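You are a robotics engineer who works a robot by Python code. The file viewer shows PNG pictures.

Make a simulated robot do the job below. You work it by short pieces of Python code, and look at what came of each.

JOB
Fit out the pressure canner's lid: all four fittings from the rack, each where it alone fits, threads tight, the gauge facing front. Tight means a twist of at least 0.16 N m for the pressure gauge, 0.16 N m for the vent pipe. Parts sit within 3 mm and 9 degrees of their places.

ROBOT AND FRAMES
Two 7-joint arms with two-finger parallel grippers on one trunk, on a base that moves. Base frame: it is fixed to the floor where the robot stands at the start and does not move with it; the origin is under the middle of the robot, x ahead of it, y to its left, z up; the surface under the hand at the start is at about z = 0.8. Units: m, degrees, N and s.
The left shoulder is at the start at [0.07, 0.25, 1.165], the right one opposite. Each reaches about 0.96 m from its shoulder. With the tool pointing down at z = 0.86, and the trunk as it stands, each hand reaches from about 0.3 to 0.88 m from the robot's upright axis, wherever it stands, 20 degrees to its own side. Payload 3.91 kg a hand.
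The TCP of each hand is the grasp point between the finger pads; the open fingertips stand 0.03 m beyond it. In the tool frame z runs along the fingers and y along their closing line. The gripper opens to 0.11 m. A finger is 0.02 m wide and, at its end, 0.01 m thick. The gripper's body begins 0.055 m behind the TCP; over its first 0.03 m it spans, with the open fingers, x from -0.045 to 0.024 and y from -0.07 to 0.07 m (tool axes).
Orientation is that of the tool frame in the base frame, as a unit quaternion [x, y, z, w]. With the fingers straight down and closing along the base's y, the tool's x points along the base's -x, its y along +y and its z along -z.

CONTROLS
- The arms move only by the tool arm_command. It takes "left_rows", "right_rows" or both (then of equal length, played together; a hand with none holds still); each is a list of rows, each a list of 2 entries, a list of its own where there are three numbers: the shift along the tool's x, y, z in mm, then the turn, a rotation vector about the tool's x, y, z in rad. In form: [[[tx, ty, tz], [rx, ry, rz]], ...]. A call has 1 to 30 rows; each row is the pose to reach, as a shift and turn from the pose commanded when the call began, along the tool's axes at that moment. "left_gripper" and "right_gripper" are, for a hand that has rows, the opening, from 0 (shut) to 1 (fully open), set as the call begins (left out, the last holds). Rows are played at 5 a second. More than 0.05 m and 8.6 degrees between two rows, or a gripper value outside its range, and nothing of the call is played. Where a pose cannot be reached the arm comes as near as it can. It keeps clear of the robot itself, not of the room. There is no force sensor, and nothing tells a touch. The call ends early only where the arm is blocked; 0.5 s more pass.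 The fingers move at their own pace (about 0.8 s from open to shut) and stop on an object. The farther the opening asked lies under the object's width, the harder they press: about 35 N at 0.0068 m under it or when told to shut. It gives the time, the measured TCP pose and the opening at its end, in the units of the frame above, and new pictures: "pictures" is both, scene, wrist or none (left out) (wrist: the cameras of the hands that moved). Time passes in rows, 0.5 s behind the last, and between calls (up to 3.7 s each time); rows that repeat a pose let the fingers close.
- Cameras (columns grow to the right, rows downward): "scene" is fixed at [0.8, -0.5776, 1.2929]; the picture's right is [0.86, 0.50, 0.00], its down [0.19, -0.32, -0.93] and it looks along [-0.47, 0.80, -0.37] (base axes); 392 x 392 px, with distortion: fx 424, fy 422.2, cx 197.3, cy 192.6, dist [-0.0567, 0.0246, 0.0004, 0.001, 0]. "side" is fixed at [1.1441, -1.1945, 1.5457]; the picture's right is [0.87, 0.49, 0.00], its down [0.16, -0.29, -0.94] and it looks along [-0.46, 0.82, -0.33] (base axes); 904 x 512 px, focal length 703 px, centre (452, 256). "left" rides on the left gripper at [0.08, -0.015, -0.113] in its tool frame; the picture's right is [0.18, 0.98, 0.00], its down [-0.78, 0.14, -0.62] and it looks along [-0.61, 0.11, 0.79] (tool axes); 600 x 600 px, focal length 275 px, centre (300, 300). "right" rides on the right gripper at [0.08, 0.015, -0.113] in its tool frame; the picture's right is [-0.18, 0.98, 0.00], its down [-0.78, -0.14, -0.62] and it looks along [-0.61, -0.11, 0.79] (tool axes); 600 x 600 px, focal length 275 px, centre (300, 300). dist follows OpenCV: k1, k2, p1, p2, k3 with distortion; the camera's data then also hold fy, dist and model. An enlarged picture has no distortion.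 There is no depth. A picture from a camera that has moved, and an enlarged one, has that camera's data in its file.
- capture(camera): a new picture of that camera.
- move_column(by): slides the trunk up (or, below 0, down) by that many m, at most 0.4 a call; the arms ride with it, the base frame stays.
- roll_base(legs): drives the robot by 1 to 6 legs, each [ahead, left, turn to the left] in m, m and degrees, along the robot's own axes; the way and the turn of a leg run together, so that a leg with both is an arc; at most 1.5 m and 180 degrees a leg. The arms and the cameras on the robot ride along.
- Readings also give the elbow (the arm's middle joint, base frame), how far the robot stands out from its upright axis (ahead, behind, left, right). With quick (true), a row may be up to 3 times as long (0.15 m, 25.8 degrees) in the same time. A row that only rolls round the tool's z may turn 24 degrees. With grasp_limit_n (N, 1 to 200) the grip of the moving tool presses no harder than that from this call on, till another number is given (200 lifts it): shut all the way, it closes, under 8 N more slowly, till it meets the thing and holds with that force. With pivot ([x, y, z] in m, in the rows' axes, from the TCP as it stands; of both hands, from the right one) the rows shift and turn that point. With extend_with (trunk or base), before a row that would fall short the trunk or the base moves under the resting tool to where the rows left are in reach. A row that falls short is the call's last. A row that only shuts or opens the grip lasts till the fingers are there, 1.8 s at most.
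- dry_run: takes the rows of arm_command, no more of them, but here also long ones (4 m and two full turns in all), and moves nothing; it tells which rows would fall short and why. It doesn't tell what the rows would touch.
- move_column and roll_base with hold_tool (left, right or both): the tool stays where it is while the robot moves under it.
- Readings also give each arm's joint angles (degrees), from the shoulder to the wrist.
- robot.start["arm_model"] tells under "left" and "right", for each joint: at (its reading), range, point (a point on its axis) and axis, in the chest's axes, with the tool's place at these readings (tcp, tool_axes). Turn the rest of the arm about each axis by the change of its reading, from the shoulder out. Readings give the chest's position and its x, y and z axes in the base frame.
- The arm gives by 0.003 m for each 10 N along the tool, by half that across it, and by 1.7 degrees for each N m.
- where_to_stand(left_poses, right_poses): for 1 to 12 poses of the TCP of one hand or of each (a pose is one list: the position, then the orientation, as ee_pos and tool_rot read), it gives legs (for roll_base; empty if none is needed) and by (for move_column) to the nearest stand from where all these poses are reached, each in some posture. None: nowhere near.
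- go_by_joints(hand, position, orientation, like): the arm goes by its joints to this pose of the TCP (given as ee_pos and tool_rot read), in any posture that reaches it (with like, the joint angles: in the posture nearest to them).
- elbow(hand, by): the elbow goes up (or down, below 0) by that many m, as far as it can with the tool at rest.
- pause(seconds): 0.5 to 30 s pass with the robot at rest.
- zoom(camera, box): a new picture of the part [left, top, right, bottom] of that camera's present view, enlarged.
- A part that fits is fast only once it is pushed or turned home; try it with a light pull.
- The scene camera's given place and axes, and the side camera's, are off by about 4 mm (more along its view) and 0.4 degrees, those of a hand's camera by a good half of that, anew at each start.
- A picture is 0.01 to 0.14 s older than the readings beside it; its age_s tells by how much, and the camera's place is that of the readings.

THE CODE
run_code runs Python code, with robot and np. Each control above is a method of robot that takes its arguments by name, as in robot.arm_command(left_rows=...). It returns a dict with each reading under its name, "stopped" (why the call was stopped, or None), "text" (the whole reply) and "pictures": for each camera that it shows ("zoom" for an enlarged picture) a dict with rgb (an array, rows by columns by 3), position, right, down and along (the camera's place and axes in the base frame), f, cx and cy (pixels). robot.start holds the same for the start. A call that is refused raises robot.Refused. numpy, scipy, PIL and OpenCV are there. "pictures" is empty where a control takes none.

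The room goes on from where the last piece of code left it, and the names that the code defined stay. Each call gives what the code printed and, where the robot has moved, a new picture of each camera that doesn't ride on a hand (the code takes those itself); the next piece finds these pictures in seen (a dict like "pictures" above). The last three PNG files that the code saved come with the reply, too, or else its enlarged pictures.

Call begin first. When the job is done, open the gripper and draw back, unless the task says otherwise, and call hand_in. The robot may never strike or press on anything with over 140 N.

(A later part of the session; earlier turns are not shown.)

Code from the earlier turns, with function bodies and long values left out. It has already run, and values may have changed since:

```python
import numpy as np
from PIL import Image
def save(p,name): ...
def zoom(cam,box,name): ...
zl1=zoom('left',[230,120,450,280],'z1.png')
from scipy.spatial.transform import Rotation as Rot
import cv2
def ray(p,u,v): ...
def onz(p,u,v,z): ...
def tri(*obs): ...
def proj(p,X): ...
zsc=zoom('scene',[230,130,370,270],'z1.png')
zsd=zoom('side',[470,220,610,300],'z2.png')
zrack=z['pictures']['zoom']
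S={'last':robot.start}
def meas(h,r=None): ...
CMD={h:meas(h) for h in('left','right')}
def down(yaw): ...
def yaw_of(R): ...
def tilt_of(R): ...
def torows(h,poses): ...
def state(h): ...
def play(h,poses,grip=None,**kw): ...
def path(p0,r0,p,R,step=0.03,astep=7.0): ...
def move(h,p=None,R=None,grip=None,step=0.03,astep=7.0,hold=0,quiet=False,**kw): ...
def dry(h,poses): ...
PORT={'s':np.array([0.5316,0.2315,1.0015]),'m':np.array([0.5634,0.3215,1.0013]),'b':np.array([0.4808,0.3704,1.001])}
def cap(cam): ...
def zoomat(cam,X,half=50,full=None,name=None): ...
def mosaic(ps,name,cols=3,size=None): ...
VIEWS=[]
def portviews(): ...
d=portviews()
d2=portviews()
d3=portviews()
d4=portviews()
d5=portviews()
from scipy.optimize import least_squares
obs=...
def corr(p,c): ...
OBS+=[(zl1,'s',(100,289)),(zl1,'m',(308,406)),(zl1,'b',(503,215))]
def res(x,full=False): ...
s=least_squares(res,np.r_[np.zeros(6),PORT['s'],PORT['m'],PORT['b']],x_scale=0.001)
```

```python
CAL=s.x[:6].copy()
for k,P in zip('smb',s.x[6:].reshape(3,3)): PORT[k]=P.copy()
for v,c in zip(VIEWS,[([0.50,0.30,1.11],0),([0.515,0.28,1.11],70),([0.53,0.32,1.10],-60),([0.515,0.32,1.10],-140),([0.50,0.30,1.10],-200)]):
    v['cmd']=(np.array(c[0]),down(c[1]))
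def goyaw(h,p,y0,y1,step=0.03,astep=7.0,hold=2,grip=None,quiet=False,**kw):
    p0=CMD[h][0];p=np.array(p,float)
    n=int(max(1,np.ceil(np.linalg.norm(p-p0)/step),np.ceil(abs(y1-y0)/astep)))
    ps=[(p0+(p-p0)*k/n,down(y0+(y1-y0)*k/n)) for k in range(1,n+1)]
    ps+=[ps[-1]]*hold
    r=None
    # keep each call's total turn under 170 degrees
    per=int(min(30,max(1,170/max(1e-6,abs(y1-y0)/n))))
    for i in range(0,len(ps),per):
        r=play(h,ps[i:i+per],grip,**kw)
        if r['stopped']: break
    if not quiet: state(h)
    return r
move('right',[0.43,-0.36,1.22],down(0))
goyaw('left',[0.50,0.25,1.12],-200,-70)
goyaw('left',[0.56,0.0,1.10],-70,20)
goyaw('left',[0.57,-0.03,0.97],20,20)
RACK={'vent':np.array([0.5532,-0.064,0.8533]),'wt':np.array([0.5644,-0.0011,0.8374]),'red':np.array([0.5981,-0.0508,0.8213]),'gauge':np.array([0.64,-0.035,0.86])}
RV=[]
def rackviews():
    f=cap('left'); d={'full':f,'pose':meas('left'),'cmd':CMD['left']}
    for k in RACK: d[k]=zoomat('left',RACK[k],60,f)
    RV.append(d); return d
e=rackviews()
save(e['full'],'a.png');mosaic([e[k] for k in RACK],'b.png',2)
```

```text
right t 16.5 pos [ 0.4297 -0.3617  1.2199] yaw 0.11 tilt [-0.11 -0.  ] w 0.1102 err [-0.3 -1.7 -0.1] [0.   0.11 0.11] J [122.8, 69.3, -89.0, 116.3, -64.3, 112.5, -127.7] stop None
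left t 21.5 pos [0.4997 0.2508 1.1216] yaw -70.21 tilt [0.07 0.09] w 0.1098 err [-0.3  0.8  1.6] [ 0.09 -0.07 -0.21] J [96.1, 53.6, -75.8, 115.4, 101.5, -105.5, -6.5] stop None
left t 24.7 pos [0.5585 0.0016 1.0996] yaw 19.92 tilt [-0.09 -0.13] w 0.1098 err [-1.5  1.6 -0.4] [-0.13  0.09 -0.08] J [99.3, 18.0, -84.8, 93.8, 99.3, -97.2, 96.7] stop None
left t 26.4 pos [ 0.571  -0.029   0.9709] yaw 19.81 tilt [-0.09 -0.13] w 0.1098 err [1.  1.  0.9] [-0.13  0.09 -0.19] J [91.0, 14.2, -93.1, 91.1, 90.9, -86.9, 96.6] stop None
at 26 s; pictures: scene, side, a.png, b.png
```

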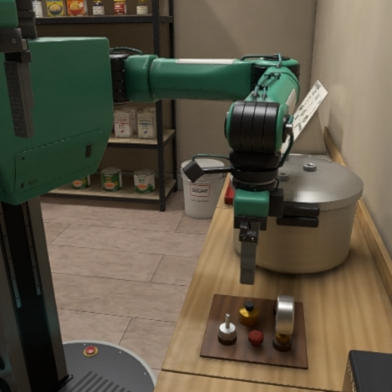

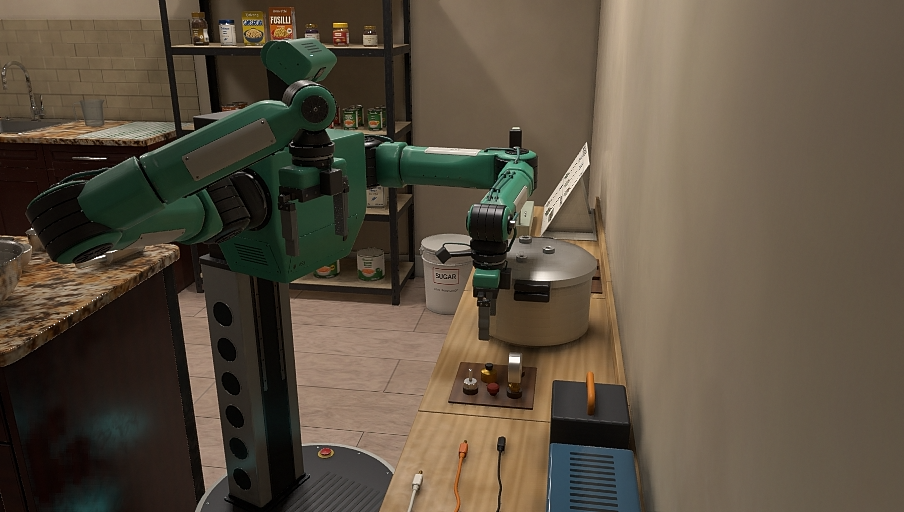

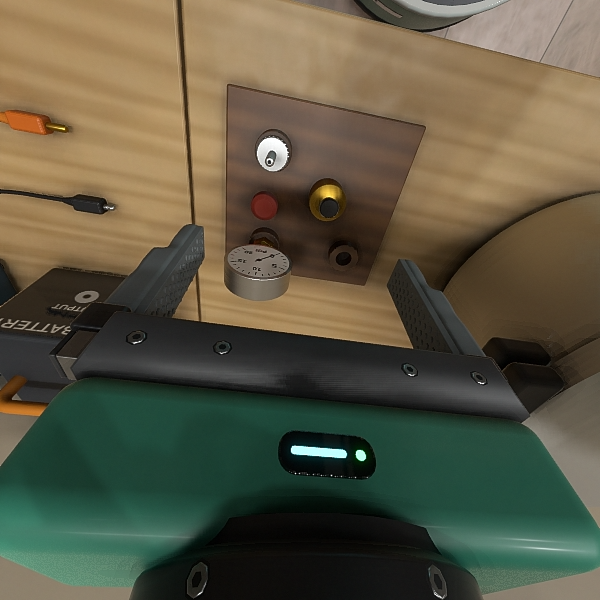

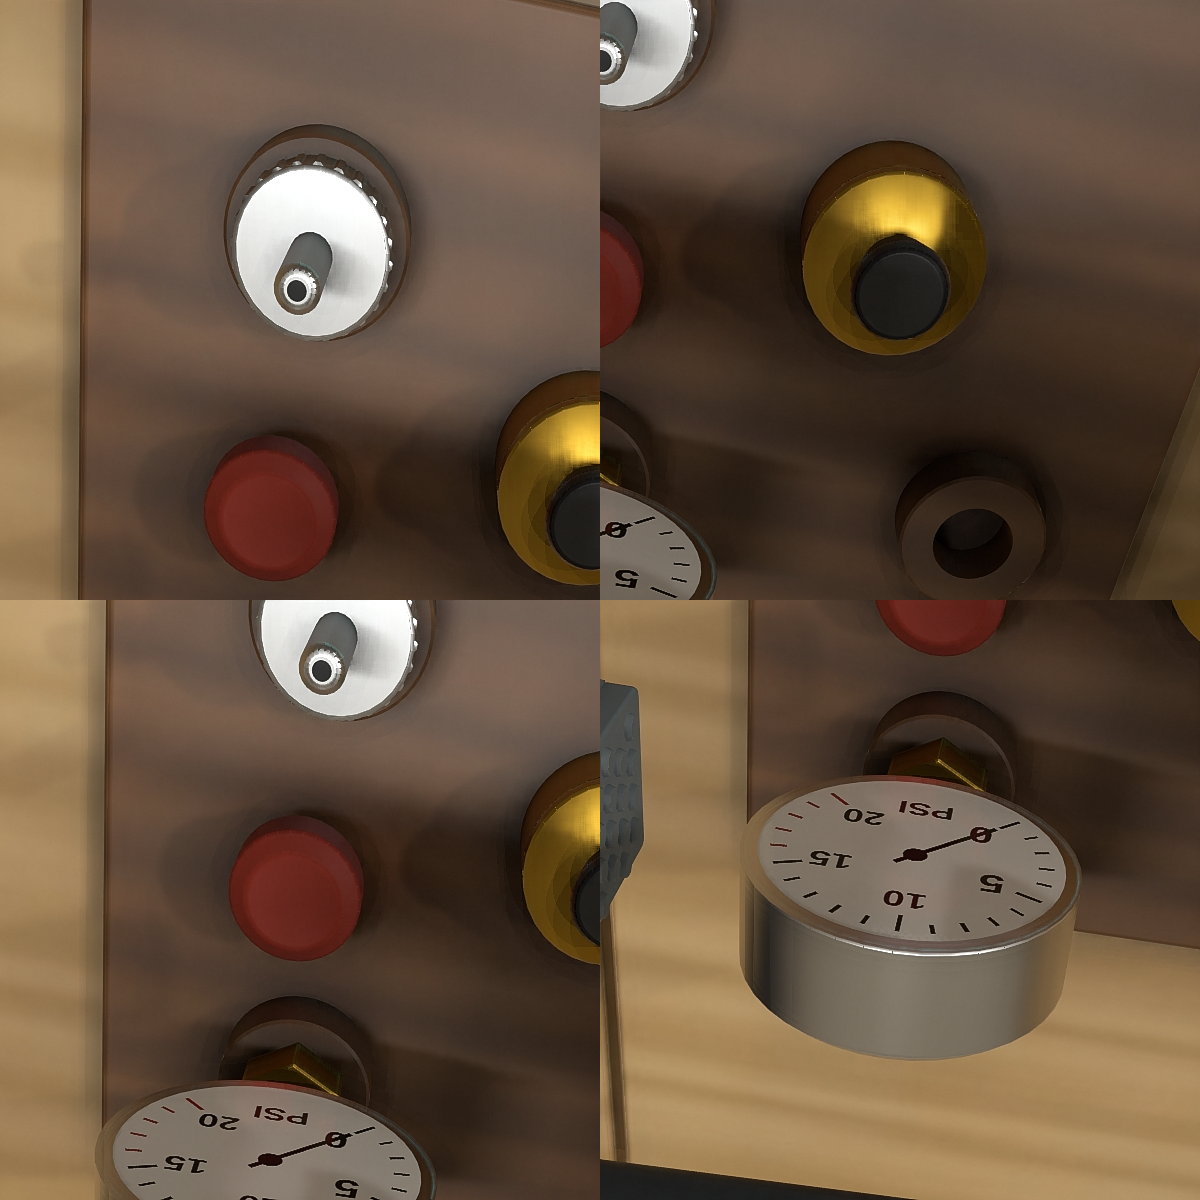

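```python
print(S['last']['left_elbow'])
r=robot.move_column(by=0.16,hold_tool='left'); S['last']=r; print(r['text'])
CMD['right']=meas('right')
state('left')
goyaw('left',[0.585,-0.02,0.97],20,-70)
print(S['last']['left_elbow'])
e2=rackviews()
goyaw('left',[0.585,-0.06,0.97],-70,90)
e3=rackviews()
mosaic([e2['full'],e3['full']],'a.png',2);mosaic([e2[k] for k in RACK],'b.png',2);mosaic([e3[k] for k in RACK],'c.png',2)
```

```text
[0.4662, 0.329, 1.183]
time_s: 29.4
left_ee_pos: [0.5706, -0.0286, 0.97]
left_tool_rot: [-0.172, 0.985, -0.001, -0.001]
left_gripper_width: 0.1098
left_joint angles: [78.6, 12.1, -100.8, 85.1, 79.7, -75.9, 95.1]
left_elbow: [0.4574, 0.3179, 1.2532]
right_ee_pos: [0.4287, -0.3625, 1.3792]
right_tool_rot: [-0.001, 1.0, 0.0, -0.001]
right_gripper_width: 0.1102
right_joint angles: [123.4, 69.5, -89.8, 116.7, -64.1, 112.2, -127.6]
right_elbow: [0.1988, -0.6188, 1.4249]
trunk travel left (down, up): [-0.77, 0.17]
robot x, y, heading: [0.0015, -0.0001, -0.2]
stands out: [0.618, 0.29, 0.386, 0.693]
chest position: [0.0042, -0.0021, 1.3357]
chest axes: [[1.0, 0.0, -0.0036], [0.0, 1.0, 0.0015], [0.0036, -0.0015, 1.0]]
left t 29.4 pos [ 0.5706 -0.0286  0.97  ] yaw 19.81 tilt [-0.09 -0.13] w 0.1098 err [0.6 1.4 0. ] [-0.13  0.09 -0.19] J [78.6, 12.1, -100.8, 85.1, 79.7, -75.9, 95.1] stop None
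left t 32.5 pos [ 0.5863 -0.0183  0.9708] yaw -70.05 tilt [-0.09  0.07] w 0.1098 err [1.3 1.7 0.8] [ 0.07  0.09 -0.05] J [81.2, 12.2, -103.9, 83.1, 82.9, -73.4, 3.1] stop None
[0.4612, 0.3142, 1.2733]
left t 37.8 pos [ 0.5865 -0.0588  0.9723] yaw 90.16 tilt [-0.08  0.24] w 0.1098 err [1.5 1.2 2.3] [0.24 0.08 0.16] J [75.9, 7.7, -96.4, 78.8, 77.4, -79.4, 163.2] stop None
at 38 s; pictures: scene, side, a.png, b.png, c.png
```

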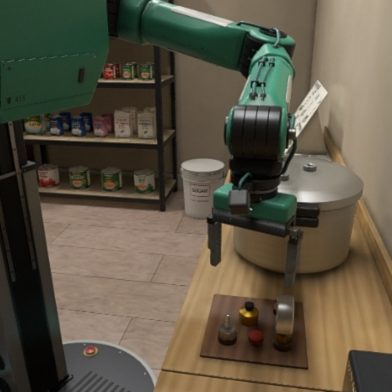

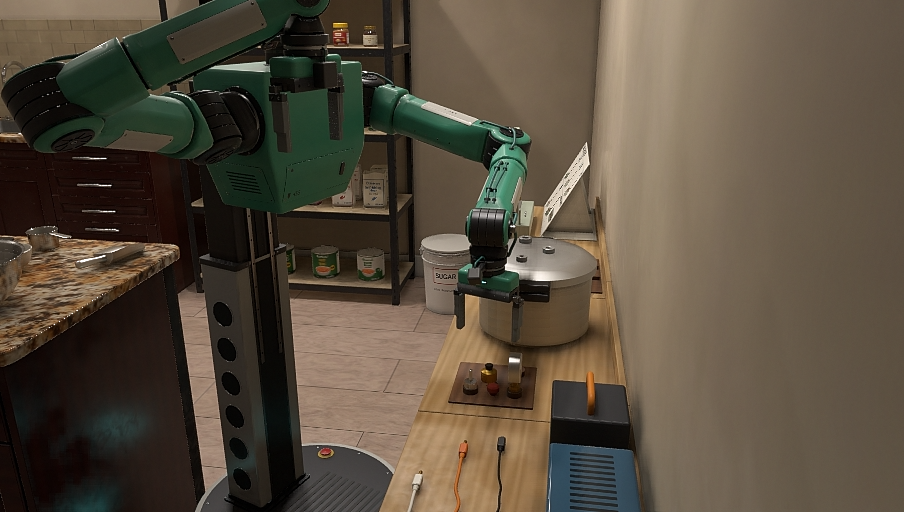

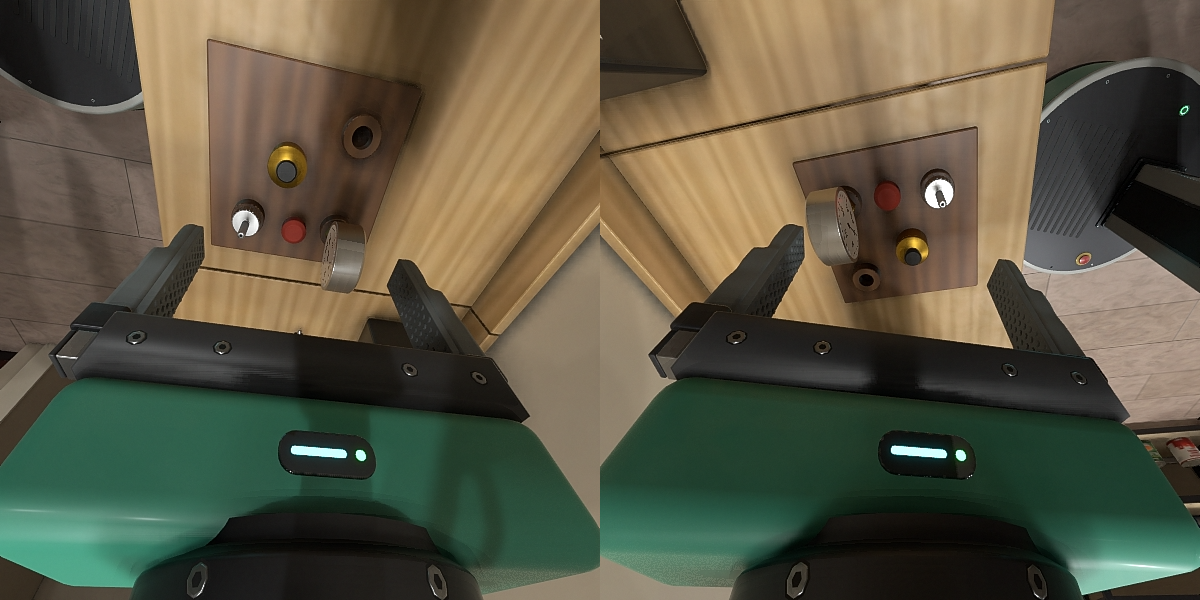

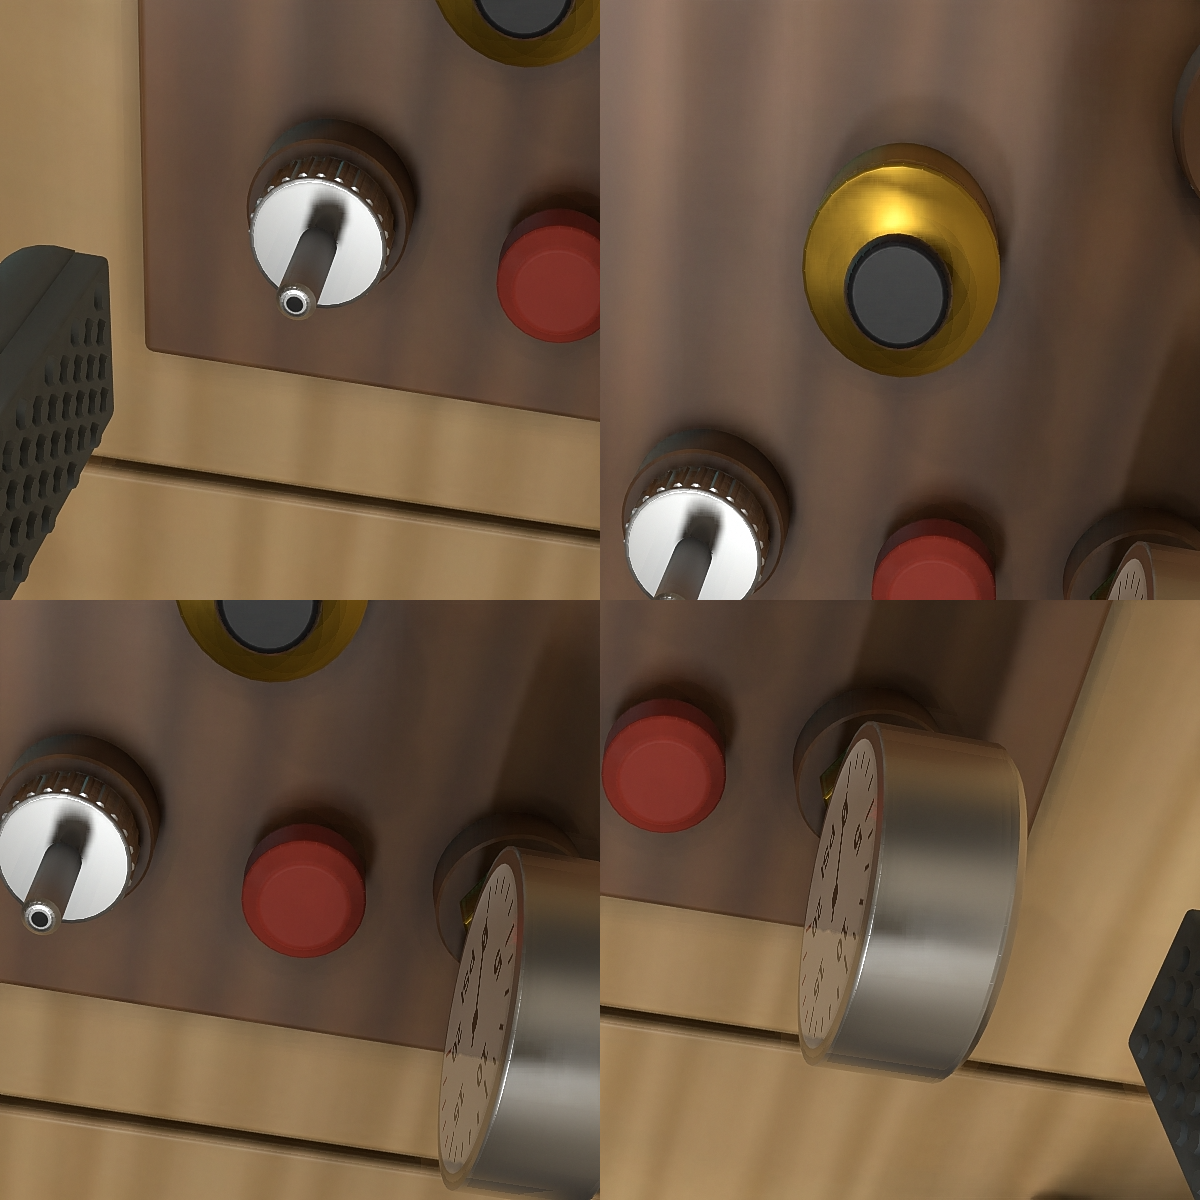

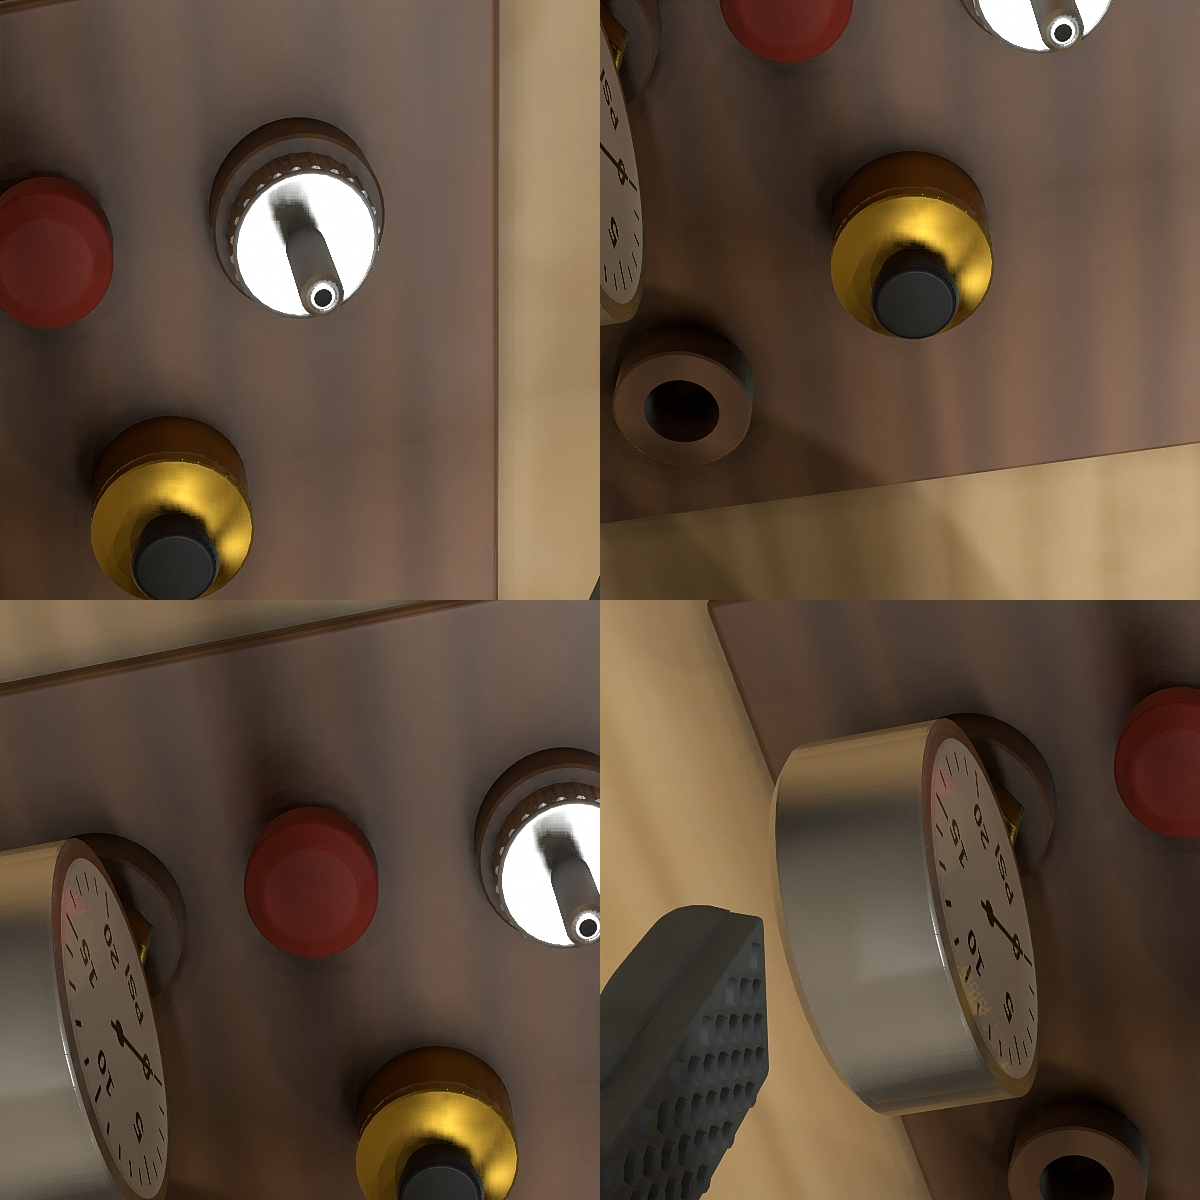

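```python
al=np.array([-0.6050,0.1090,0.7887]);ri=np.array([0.1783,0.9840,0.0]);ri-=al*(ri@al)/(al@al);al/=np.linalg.norm(al);ri/=np.linalg.norm(ri);dn=np.cross(al,ri)
MN=np.array([ri,dn,al]).T; TN=np.array([0.080,-0.015,-0.113])
def camfrom(p,pose,c):
    P,Rr=pose;q=dict(p)
    q['position']=P+Rr.apply(TN+c[:3])
    M=Rr.as_matrix()@Rot.from_rotvec(c[3:6]).as_matrix()@MN
    q['right'],q['down'],q['along']=M.T
    return q
OB=[(VIEWS[i],k,k,o[k]) for i,o in enumerate(obs) for k in 'smb']
ro=[dict(vt=(297,290),vc=(311,251),wt=(302,295),red=(294,292),g=(315,255)),dict(vt=(295,303),vc=(319,242),wt=(299,296),red=(302,302),g=(235,290)),dict(vt=(323,297),vc=(305,245),wt=(315,303),red=(310,292),g=(392,318))]
im={'vt':'vent','vc':'vent','wt':'wt','red':'red','g':'gauge'}
OB+=[(RV[i],im[k],k,o[k]) for i,o in enumerate(ro) for k in o]
names=['s','m','b','vt','vc','wt','red','g']
x0=np.r_[np.zeros(6),PORT['s'],PORT['m'],PORT['b'],RACK['vent'],RACK['vent'],RACK['wt'],RACK['red'],RACK['gauge']]
def mk(mode):
  def res(x,full=False):
    c=x[:6];P=dict(zip(names,x[6:].reshape(-1,3)));r=[]
    for v,ik,k,uv in OB:
        if mode=='cam': q=corr(v[ik],c)
        else: q=camfrom(v[ik],v[mode],c)
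        dist=(P[k]-q['position'])@q['along']
        r+=list((proj(q,P[k])-uv)/q['f']*dist/0.0004)
    if full: return np.array(r).reshape(-1,2)*0.4
    return np.r_[r,c[:3]/0.002,c[3:]/np.radians(0.3)]
  return res
FIT={}
for mode in('cam','pose','cmd'):
    f=mk(mode);s=least_squares(f,x0,x_scale=0.001);FIT[mode]=s
    print(mode,s.x[:3]*1000,np.degrees(s.x[3:6]),'rms',f(s.x,True).std());print(dict(zip(names,s.x[6:].reshape(-1,3).round(4).tolist())))
print(f(s.x,True).round(2).T)
```

```text
cam [1.15657903 2.16191485 2.10196656] [-0.43943453 -0.49737525 -0.18937892] rms 0.4635384750278194
{'s': [0.5287, 0.2317, 1.0139], 'm': [0.5597, 0.318, 1.0138], 'b': [0.4803, 0.3639, 1.0139], 'vt': [0.5534, -0.0637, 0.8654], 'vc': [0.5534, -0.0638, 0.8394], 'wt': [0.5642, -0.0029, 0.8507], 'red': [0.597, -0.0513, 0.8341], 'g': [0.6239, -0.0372, 0.877]}
pose [-1.57305643 -1.27815974 -0.34499456] [-0.25197683 -0.24564705 -0.21919137] rms 0.45374993326849505
{'s': [0.5299, 0.23, 1.0102], 'm': [0.561, 0.3177, 1.0101], 'b': [0.4803, 0.3639, 1.0102], 'vt': [0.5533, -0.0666, 0.8594], 'vc': [0.5532, -0.0667, 0.8323], 'wt': [0.5641, -0.0041, 0.8444], 'red': [0.5981, -0.0536, 0.8269], 'g': [0.6258, -0.0392, 0.8715]}
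cmd [-1.77093013e+00 -4.08571596e-01 -1.48337038e-08] [-0.08903897 -0.11484506 -0.00988432] rms 0.26251810471522435
{'s': [0.5308, 0.2287, 1.007], 'm': [0.5622, 0.3169, 1.007], 'b': [0.481, 0.3635, 1.0071], 'vt': [0.5522, -0.0681, 0.8575], 'vc': [0.5521, -0.0683, 0.8302], 'wt': [0.5632, -0.0056, 0.8418], 'red': [0.5971, -0.0553, 0.8246], 'g': [0.6247, -0.0409, 0.8695]}
[[-0.22  0.02 -0.1  -0.19 -0.25 -0.2   0.17 -0.13  0.27  0.3   0.22  0.26
  -0.44 -0.27 -0.26 -0.07 -0.06 -0.42 -0.37  0.27  0.38  0.22  0.24  0.3
   0.36 -0.08 -0.05 -0.13  0.33 -0.14]
 [-0.24 -0.08 -0.24 -0.05 -0.09 -0.07  0.02 -0.05 -0.11  0.1  -0.01  0.2
   0.28  0.26  0.27 -0.51 -0.3  -0.55 -0.01 -0.66  0.17  0.09 -0.04 -0.14
   0.47  0.32  0.19  0.52  0.13  0.21]]
at 38 s; pictures: none, as the robot has not moved
```

```python
s=FIT['cmd'];CAL=s.x[:6].copy();PT=dict(zip(names,s.x[6:].reshape(-1,3).copy()))
def lcam(p): return camfrom(p,CMD['left'],CAL)
def lz(X,half=60):
    f=lcam(cap('left')); return lcam(zoomat('left',X,half,f))
SC=cap('scene');SD=cap('side')
def sz(X,half=35): return zoomat('scene',np.array(X)+[0,0,-0.004],half,SC)
def dz(X,half=42): return zoomat('side',np.array(X)+[0,0,-0.004],half,SD)
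vx=PT['vc'][:2]
goyaw('left',[vx[0],vx[1],0.95],90,20,grip=0.42)
goyaw('left',[vx[0],vx[1],0.875],20,20,step=0.015)
a=lz(PT['vc'],80);b=sz(PT['vc']);c=dz(PT['vc'])
mosaic([a,b],'a.png',2,600);save(c,'b.png')
```

```text
left t 40.3 pos [ 0.5524 -0.0679  0.9524] yaw 20.04 tilt [-0.04  0.23] w 0.0465 err [0.3 0.4 2.4] [0.23 0.04 0.04] J [77.2, 7.1, -102.1, 82.7, 78.5, -75.2, 98.7] stop None
left t 42.2 pos [ 0.5536 -0.0662  0.8769] yaw 20.28 tilt [0.05 0.36] w 0.0465 err [1.5 2.1 1.9] [ 0.36 -0.05  0.28] J [71.5, 4.9, -105.2, 75.9, 74.9, -70.0, 96.5] stop None
at 42 s; pictures: scene, side, a.png, b.png
```

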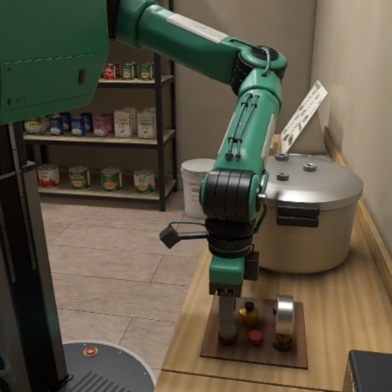

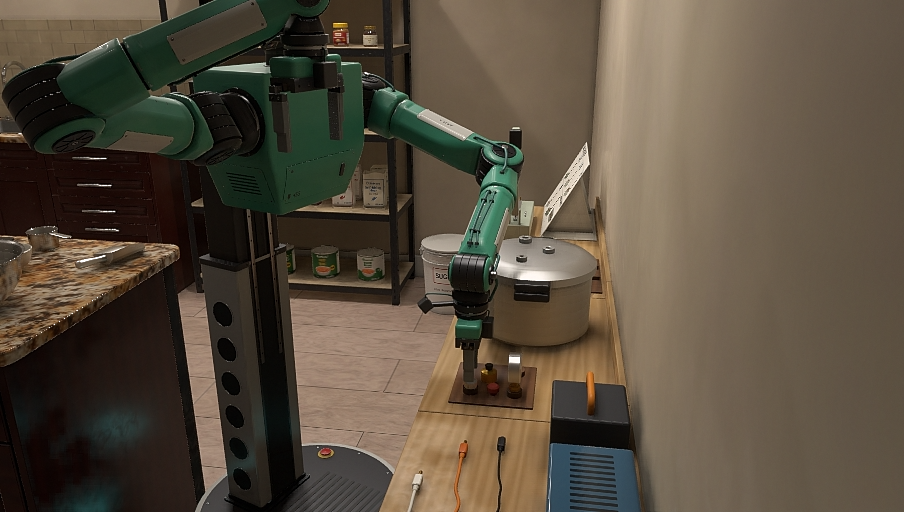

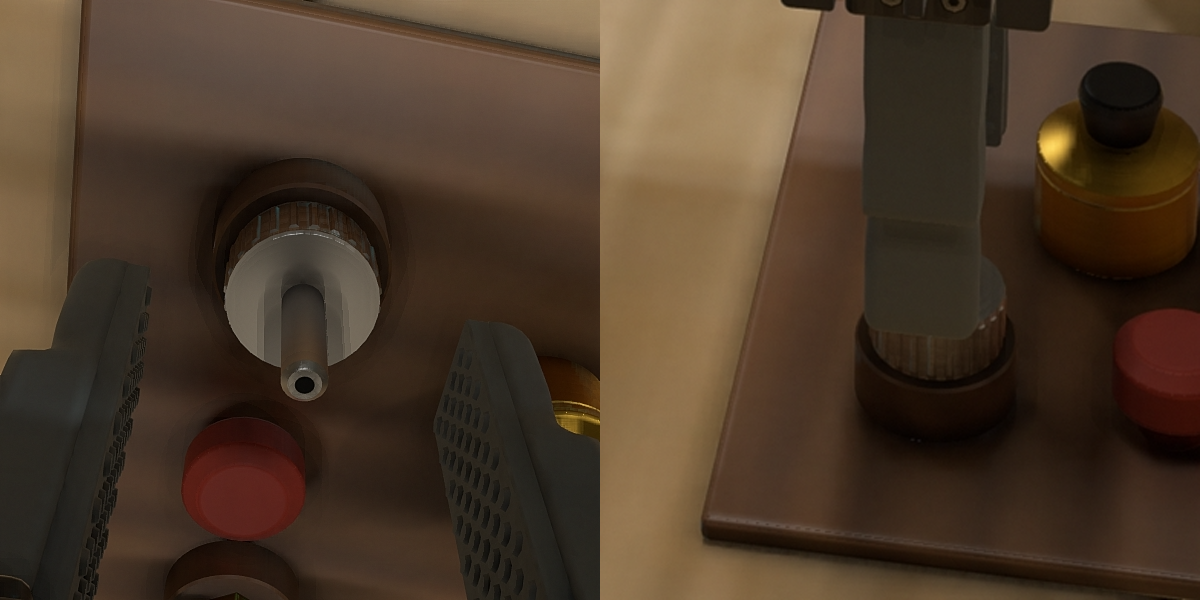

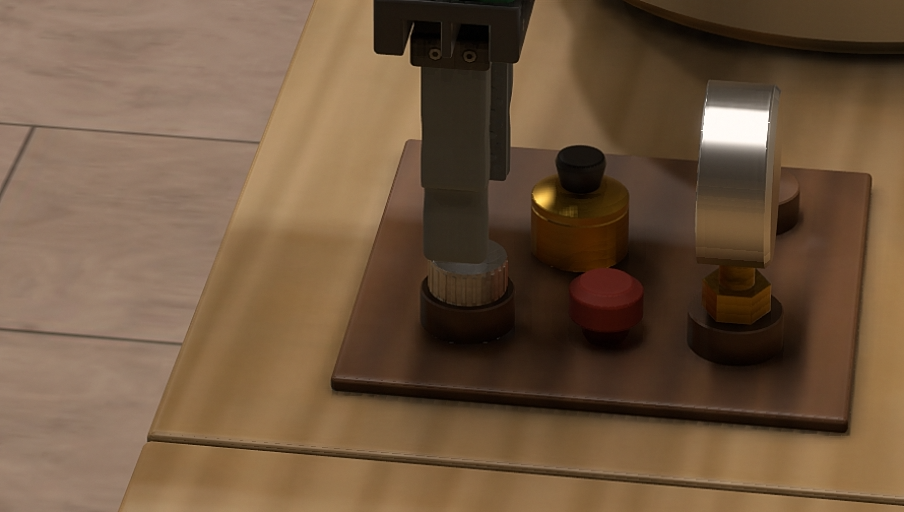

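```python
def circ(C,r,n=48,ax=None):
    t=np.linspace(0,2*np.pi,n+1); P=np.c_[r*np.cos(t),r*np.sin(t),0*t]
    if ax is not None: P=ax.apply(P)
    return np.array(C)+P
def draw(p,curves,col=(0,255,0),img=None,gain=1.0):
    im=np.ascontiguousarray(np.clip(p['rgb']*gain,0,255).astype(np.uint8)) if img is None else img
    for c in curves:
        uv=np.array([proj(p,X) for X in c]); cv2.polylines(im,[(uv*16).astype(np.int32)],False,col,1,cv2.LINE_AA,4)
    return im
def tips(w=None,pose=None):
    w=w or S['last']['left_gripper_width'];P,Rr=pose or CMD['left'];out=[]
    for sg in(-1,1):
        q=np.array([[0.01,sg*w/2,0.0],[0.01,sg*w/2,0.03],[-0.01,sg*w/2,0.03],[-0.01,sg*(w/2+0.01),0.03],[0.01,sg*(w/2+0.01),0.03],[0.01,sg*w/2,0.03]])
        out.append(P+Rr.apply(q))
    return out
vc=PT['vc']
cur=[circ(vc,0.013),circ(vc-[0,0,0.012],0.013),circ(vc-[0,0,0.012],0.016),circ(PT['vt'],0.002)]
# calibrate fixed cameras (shift and turn) on the known points
def fitcam(ob):
    def res(c):
        r=[]
        for p,X,uv in ob:
            q=corr(p,c);r+=list((proj(q,X)-uv)/q['f']*((X-q['position'])@q['along'])/0.0005)
        return np.r_[r,c[:3]/0.004,c[3:]/np.radians(0.4)]
    s=least_squares(res,np.zeros(6),x_scale=0.001);print(s.x[:3]*1000,np.degrees(s.x[3:]),(res(s.x)[:-6]*0.5).round(2));return s.x
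CS=fitcam([(zsc,PT['s'],(146,124)),(zsc,PT['m'],(222,99)),(zsc,PT['b'],(145,69)),(zrack,PT['vt'],(113,162)),(zrack,PT['wt'],(178,131)),(zrack,PT['red'],(197,222)),(b,PT['wt'],(521,86))])
CD=fitcam([(zsd,PT['s'],(335,231)),(zsd,PT['m'],(508,177)),(zsd,PT['b'],(360,112)),(c,PT['wt'],(581,155)),(c,PT['red'],(607,279))])
A=draw(a,cur,gain=1.6);A=draw(a,tips(),(255,0,0),A)
bb=corr(b,CS);B=draw(bb,cur,gain=1.6);B=draw(bb,tips(),(255,0,0),B)
cc=corr(c,CD);C=draw(cc,cur,gain=1.6);C=draw(cc,tips(),(255,0,0),C)
mosaic([A,B],'a.png',2,800);mosaic([C[100:400,300:650]],'b.png',1,900)
```

```text
[-0.68520895 65.38364795 43.88442446] [ 5.15311273 -0.15410876  3.28653529] [  3.09  -5.21   3.59  -4.76  -0.72   4.85   9.05   2.55  11.47   3.38
  14.68   5.5  -41.11  -5.23]
[-2.67823532  4.47873343 -9.39029382] [ 0.31862728 -0.06933687  0.35434099] [ 0.66 -0.23 -0.05 -0.43 -0.26  0.1   0.05 -0.73 -0.45  1.36]
at 42 s; pictures: a.png, b.png
```

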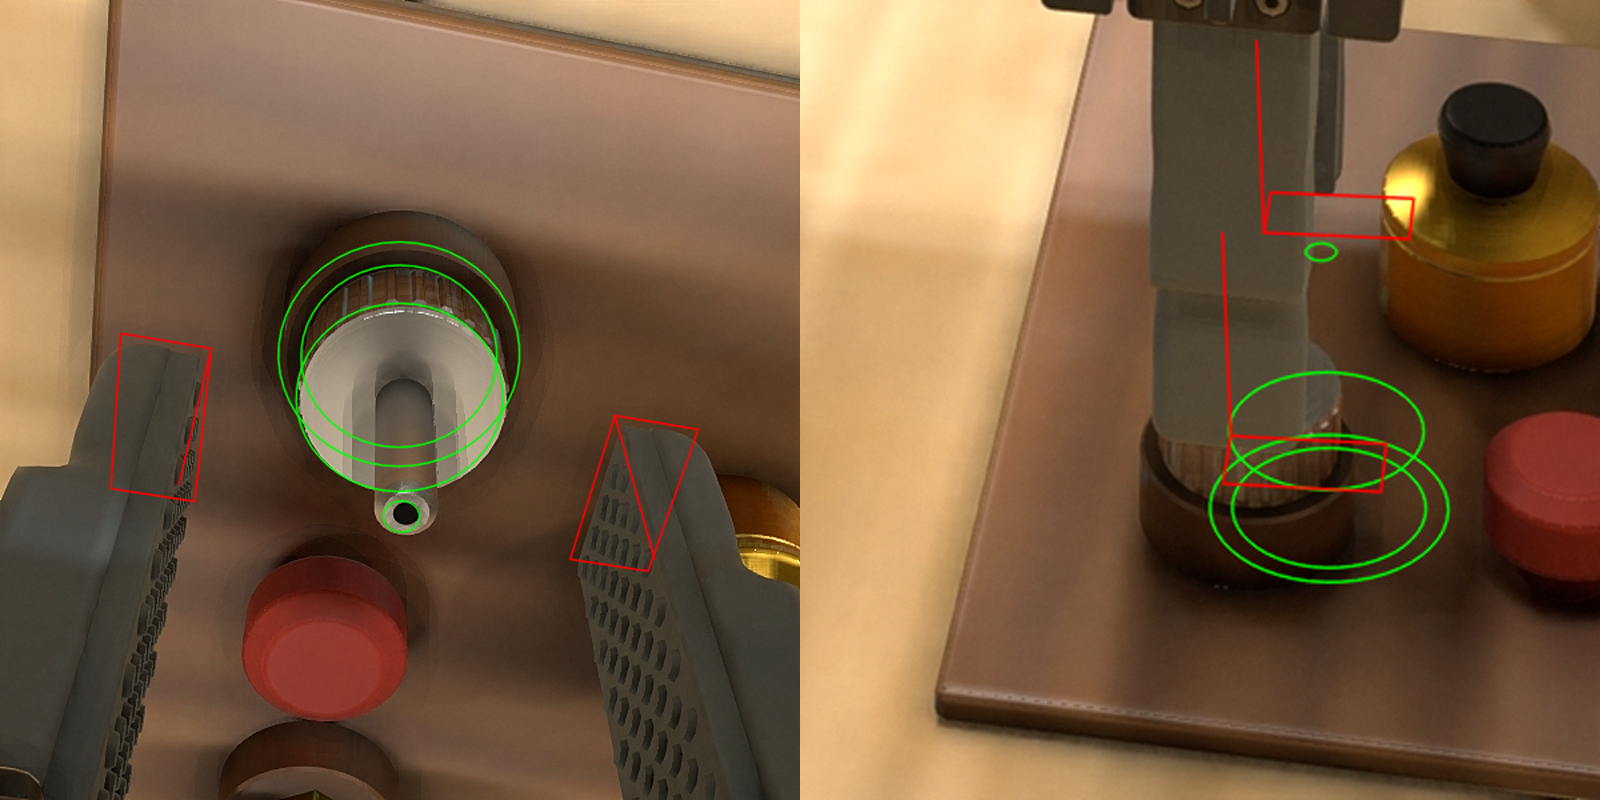

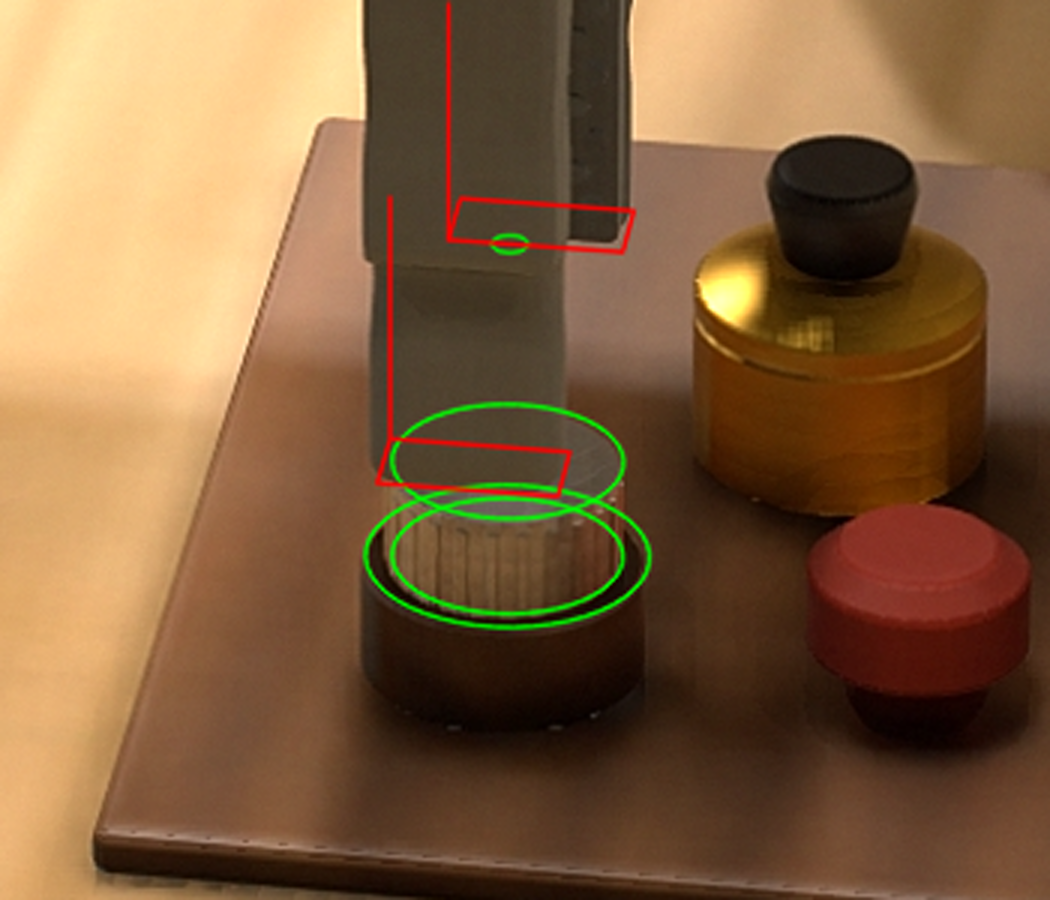

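```python
CS=fitcam([(zsc,PT['s'],(146,124)),(zsc,PT['m'],(222,99)),(zsc,PT['b'],(145,69)),(zrack,PT['vt'],(113,162)),(zrack,PT['wt'],(178,131)),(zrack,PT['red'],(197,222)),(b,PT['wt'],(521*392/600,86*392/600))])
def sz(X,half=33): return corr(zoomat('scene',np.array(X),half,corr(SC,CS)),CS)
def dz(X,half=42): return corr(zoomat('side',np.array(X),half,corr(SD,CD)),CD)
def grip(h,g,n=5,**kw):
    r=play(h,[CMD[h]]*n,g,**kw); state(h); return r
goyaw('left',[vx[0],vx[1],0.8495],20,20,step=0.008)
a0=lz(PT['vc'],60)
grip('left',0.0,6,grasp_limit_n=25)
a1=lz(PT['vc'],60);b1=sz(PT['vc'])
goyaw('left',[vx[0],vx[1],0.88],20,20,step=0.006)
a2=lz(PT['vc']+[0,0,0.03],60);b2=sz(PT['vc']+[0,0,0.015])
mosaic([a0,a1,a2],'a.png',3,600);mosaic([b1,b2],'b.png',2,600)
```

```text
[-3.42767892 -3.25528859 -4.79306082] [ 0.13459465 -0.11663125  0.67409336] [ 0.72 -0.22 -0.07 -0.74 -0.23  0.82  0.31 -0.19 -0.42 -0.37 -0.14  0.92
 -0.22 -0.26]
left t 43.6 pos [ 0.553  -0.0668  0.8525] yaw 20.28 tilt [0.07 0.25] w 0.0465 err [0.9 1.5 3. ] [ 0.25 -0.07  0.28] J [69.2, 4.1, -105.8, 73.1, 73.6, -68.4, 95.4] stop None
left t 45.8 pos [ 0.5531 -0.0669  0.8524] yaw 20.28 tilt [-0.04  0.23] w 0.025 err [1.  1.4 2.9] [0.23 0.04 0.28] J [69.1, 4.2, -105.7, 73.1, 73.6, -68.4, 95.3] stop None
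left t 47.5 pos [ 0.5534 -0.066   0.8807] yaw 20.28 tilt [-0.04  0.23] w 0.025 err [1.3 2.3 0.7] [0.23 0.04 0.28] J [71.7, 5.2, -104.9, 76.3, 75.1, -70.3, 96.4] stop None
at 48 s; pictures: scene, side, a.png, b.png
```

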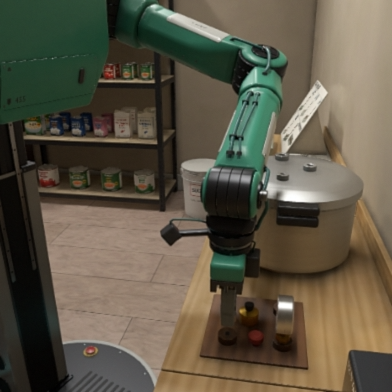

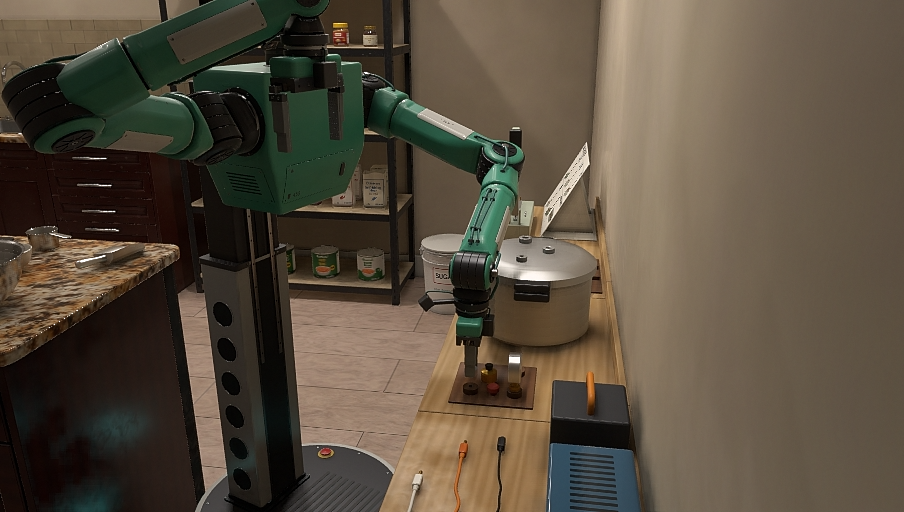

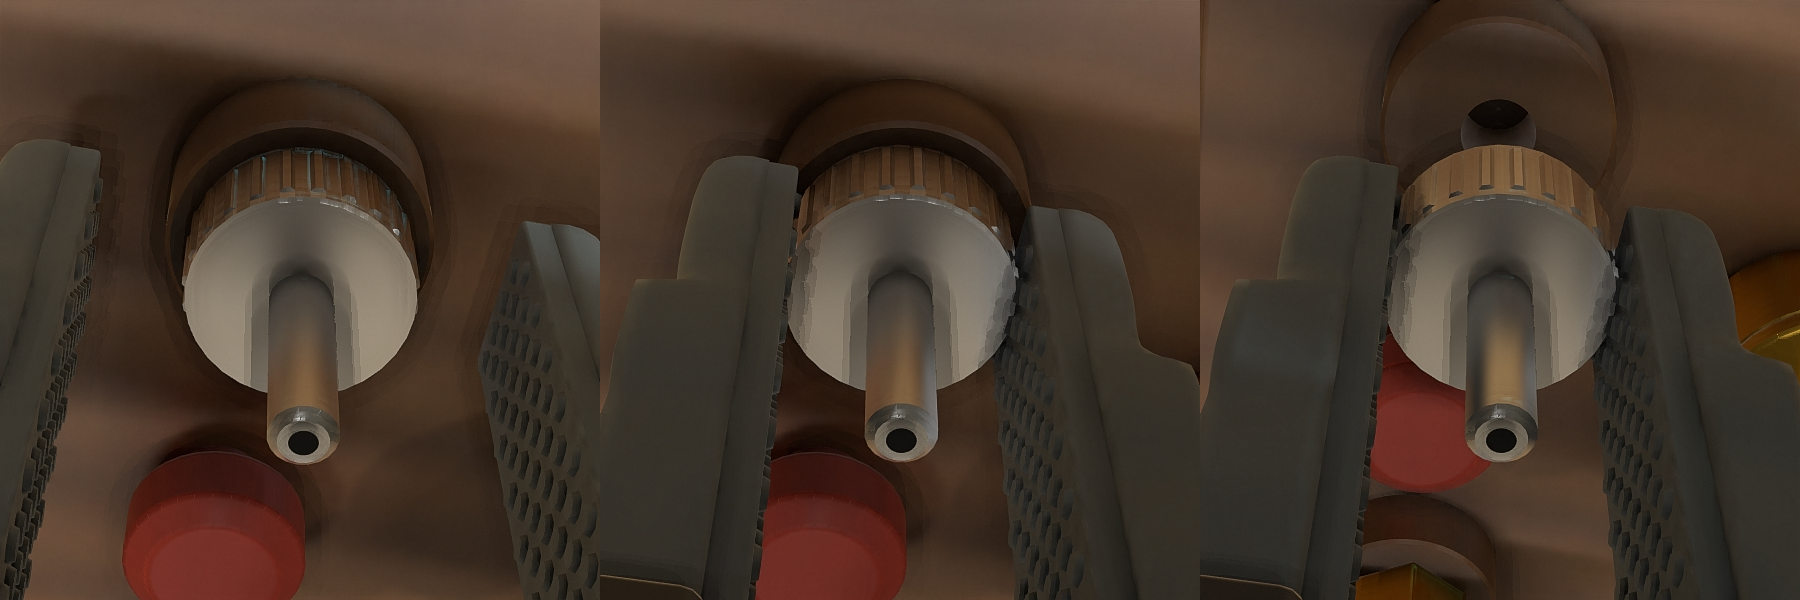

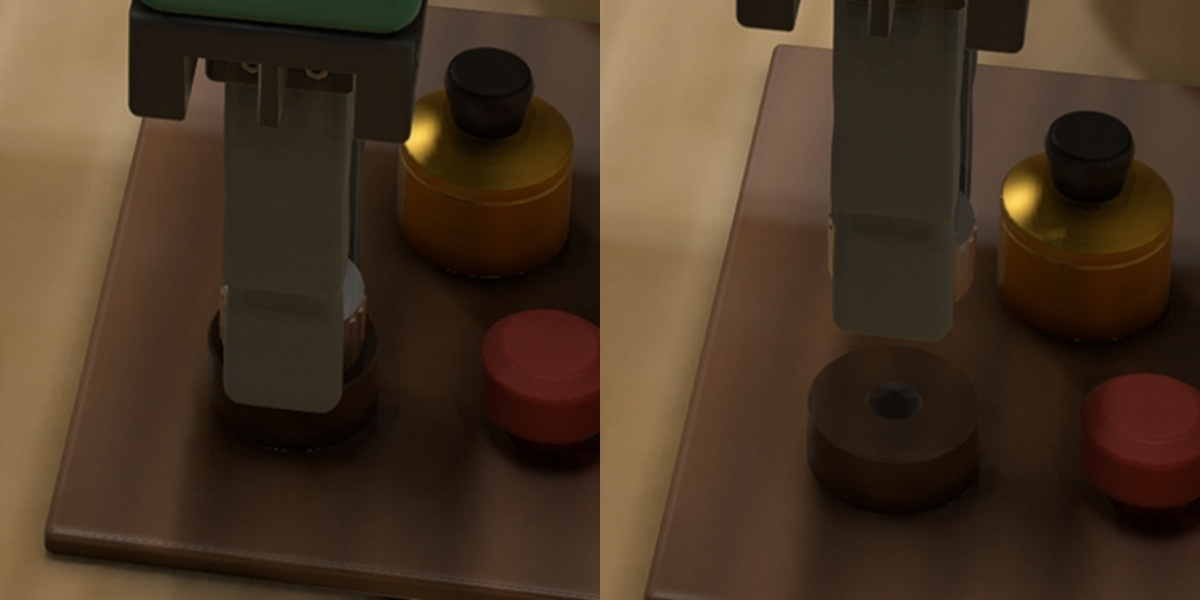

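```python
goyaw('left',[0.56,-0.05,1.0],20,20)
goyaw('left',[0.58,-0.05,1.16],20,-65)
P=CMD['left'][0]
b1=sz(P-[0,0,0.025]);c1=dz(P-[0,0,0.025]);a1=lz(P-[0,0,0.02])
T=P-[0,0,0.0193]
cur=[circ(T,0.013),circ(T-[0,0,0.012],0.013),circ(T+[0,0,0.0273],0.002)]
B=draw(b1,cur,gain=1.5);B=draw(b1,tips(),(255,0,0),B)
mosaic([np.clip(b1['rgb']*1.5,0,255).astype(np.uint8),B],'a.png',2,900);save(c1,'b.png')
```

```text
left t 49.0 pos [ 0.5601 -0.0493  1.0015] yaw 20.28 tilt [-0.04  0.23] w 0.025 err [0.1 0.7 1.5] [0.23 0.04 0.28] J [81.6, 10.2, -99.9, 86.9, 82.1, -78.3, 98.4] stop None
left t 52.2 pos [ 0.5802 -0.0481  1.1623] yaw -65.09 tilt [-0.06 -0.1 ] w 0.025 err [0.2 1.9 2.3] [-0.1   0.06 -0.09] J [93.5, 11.1, -92.2, 86.9, 93.4, -88.5, 10.6] stop None
at 52 s; pictures: scene, side, a.png, b.png
```

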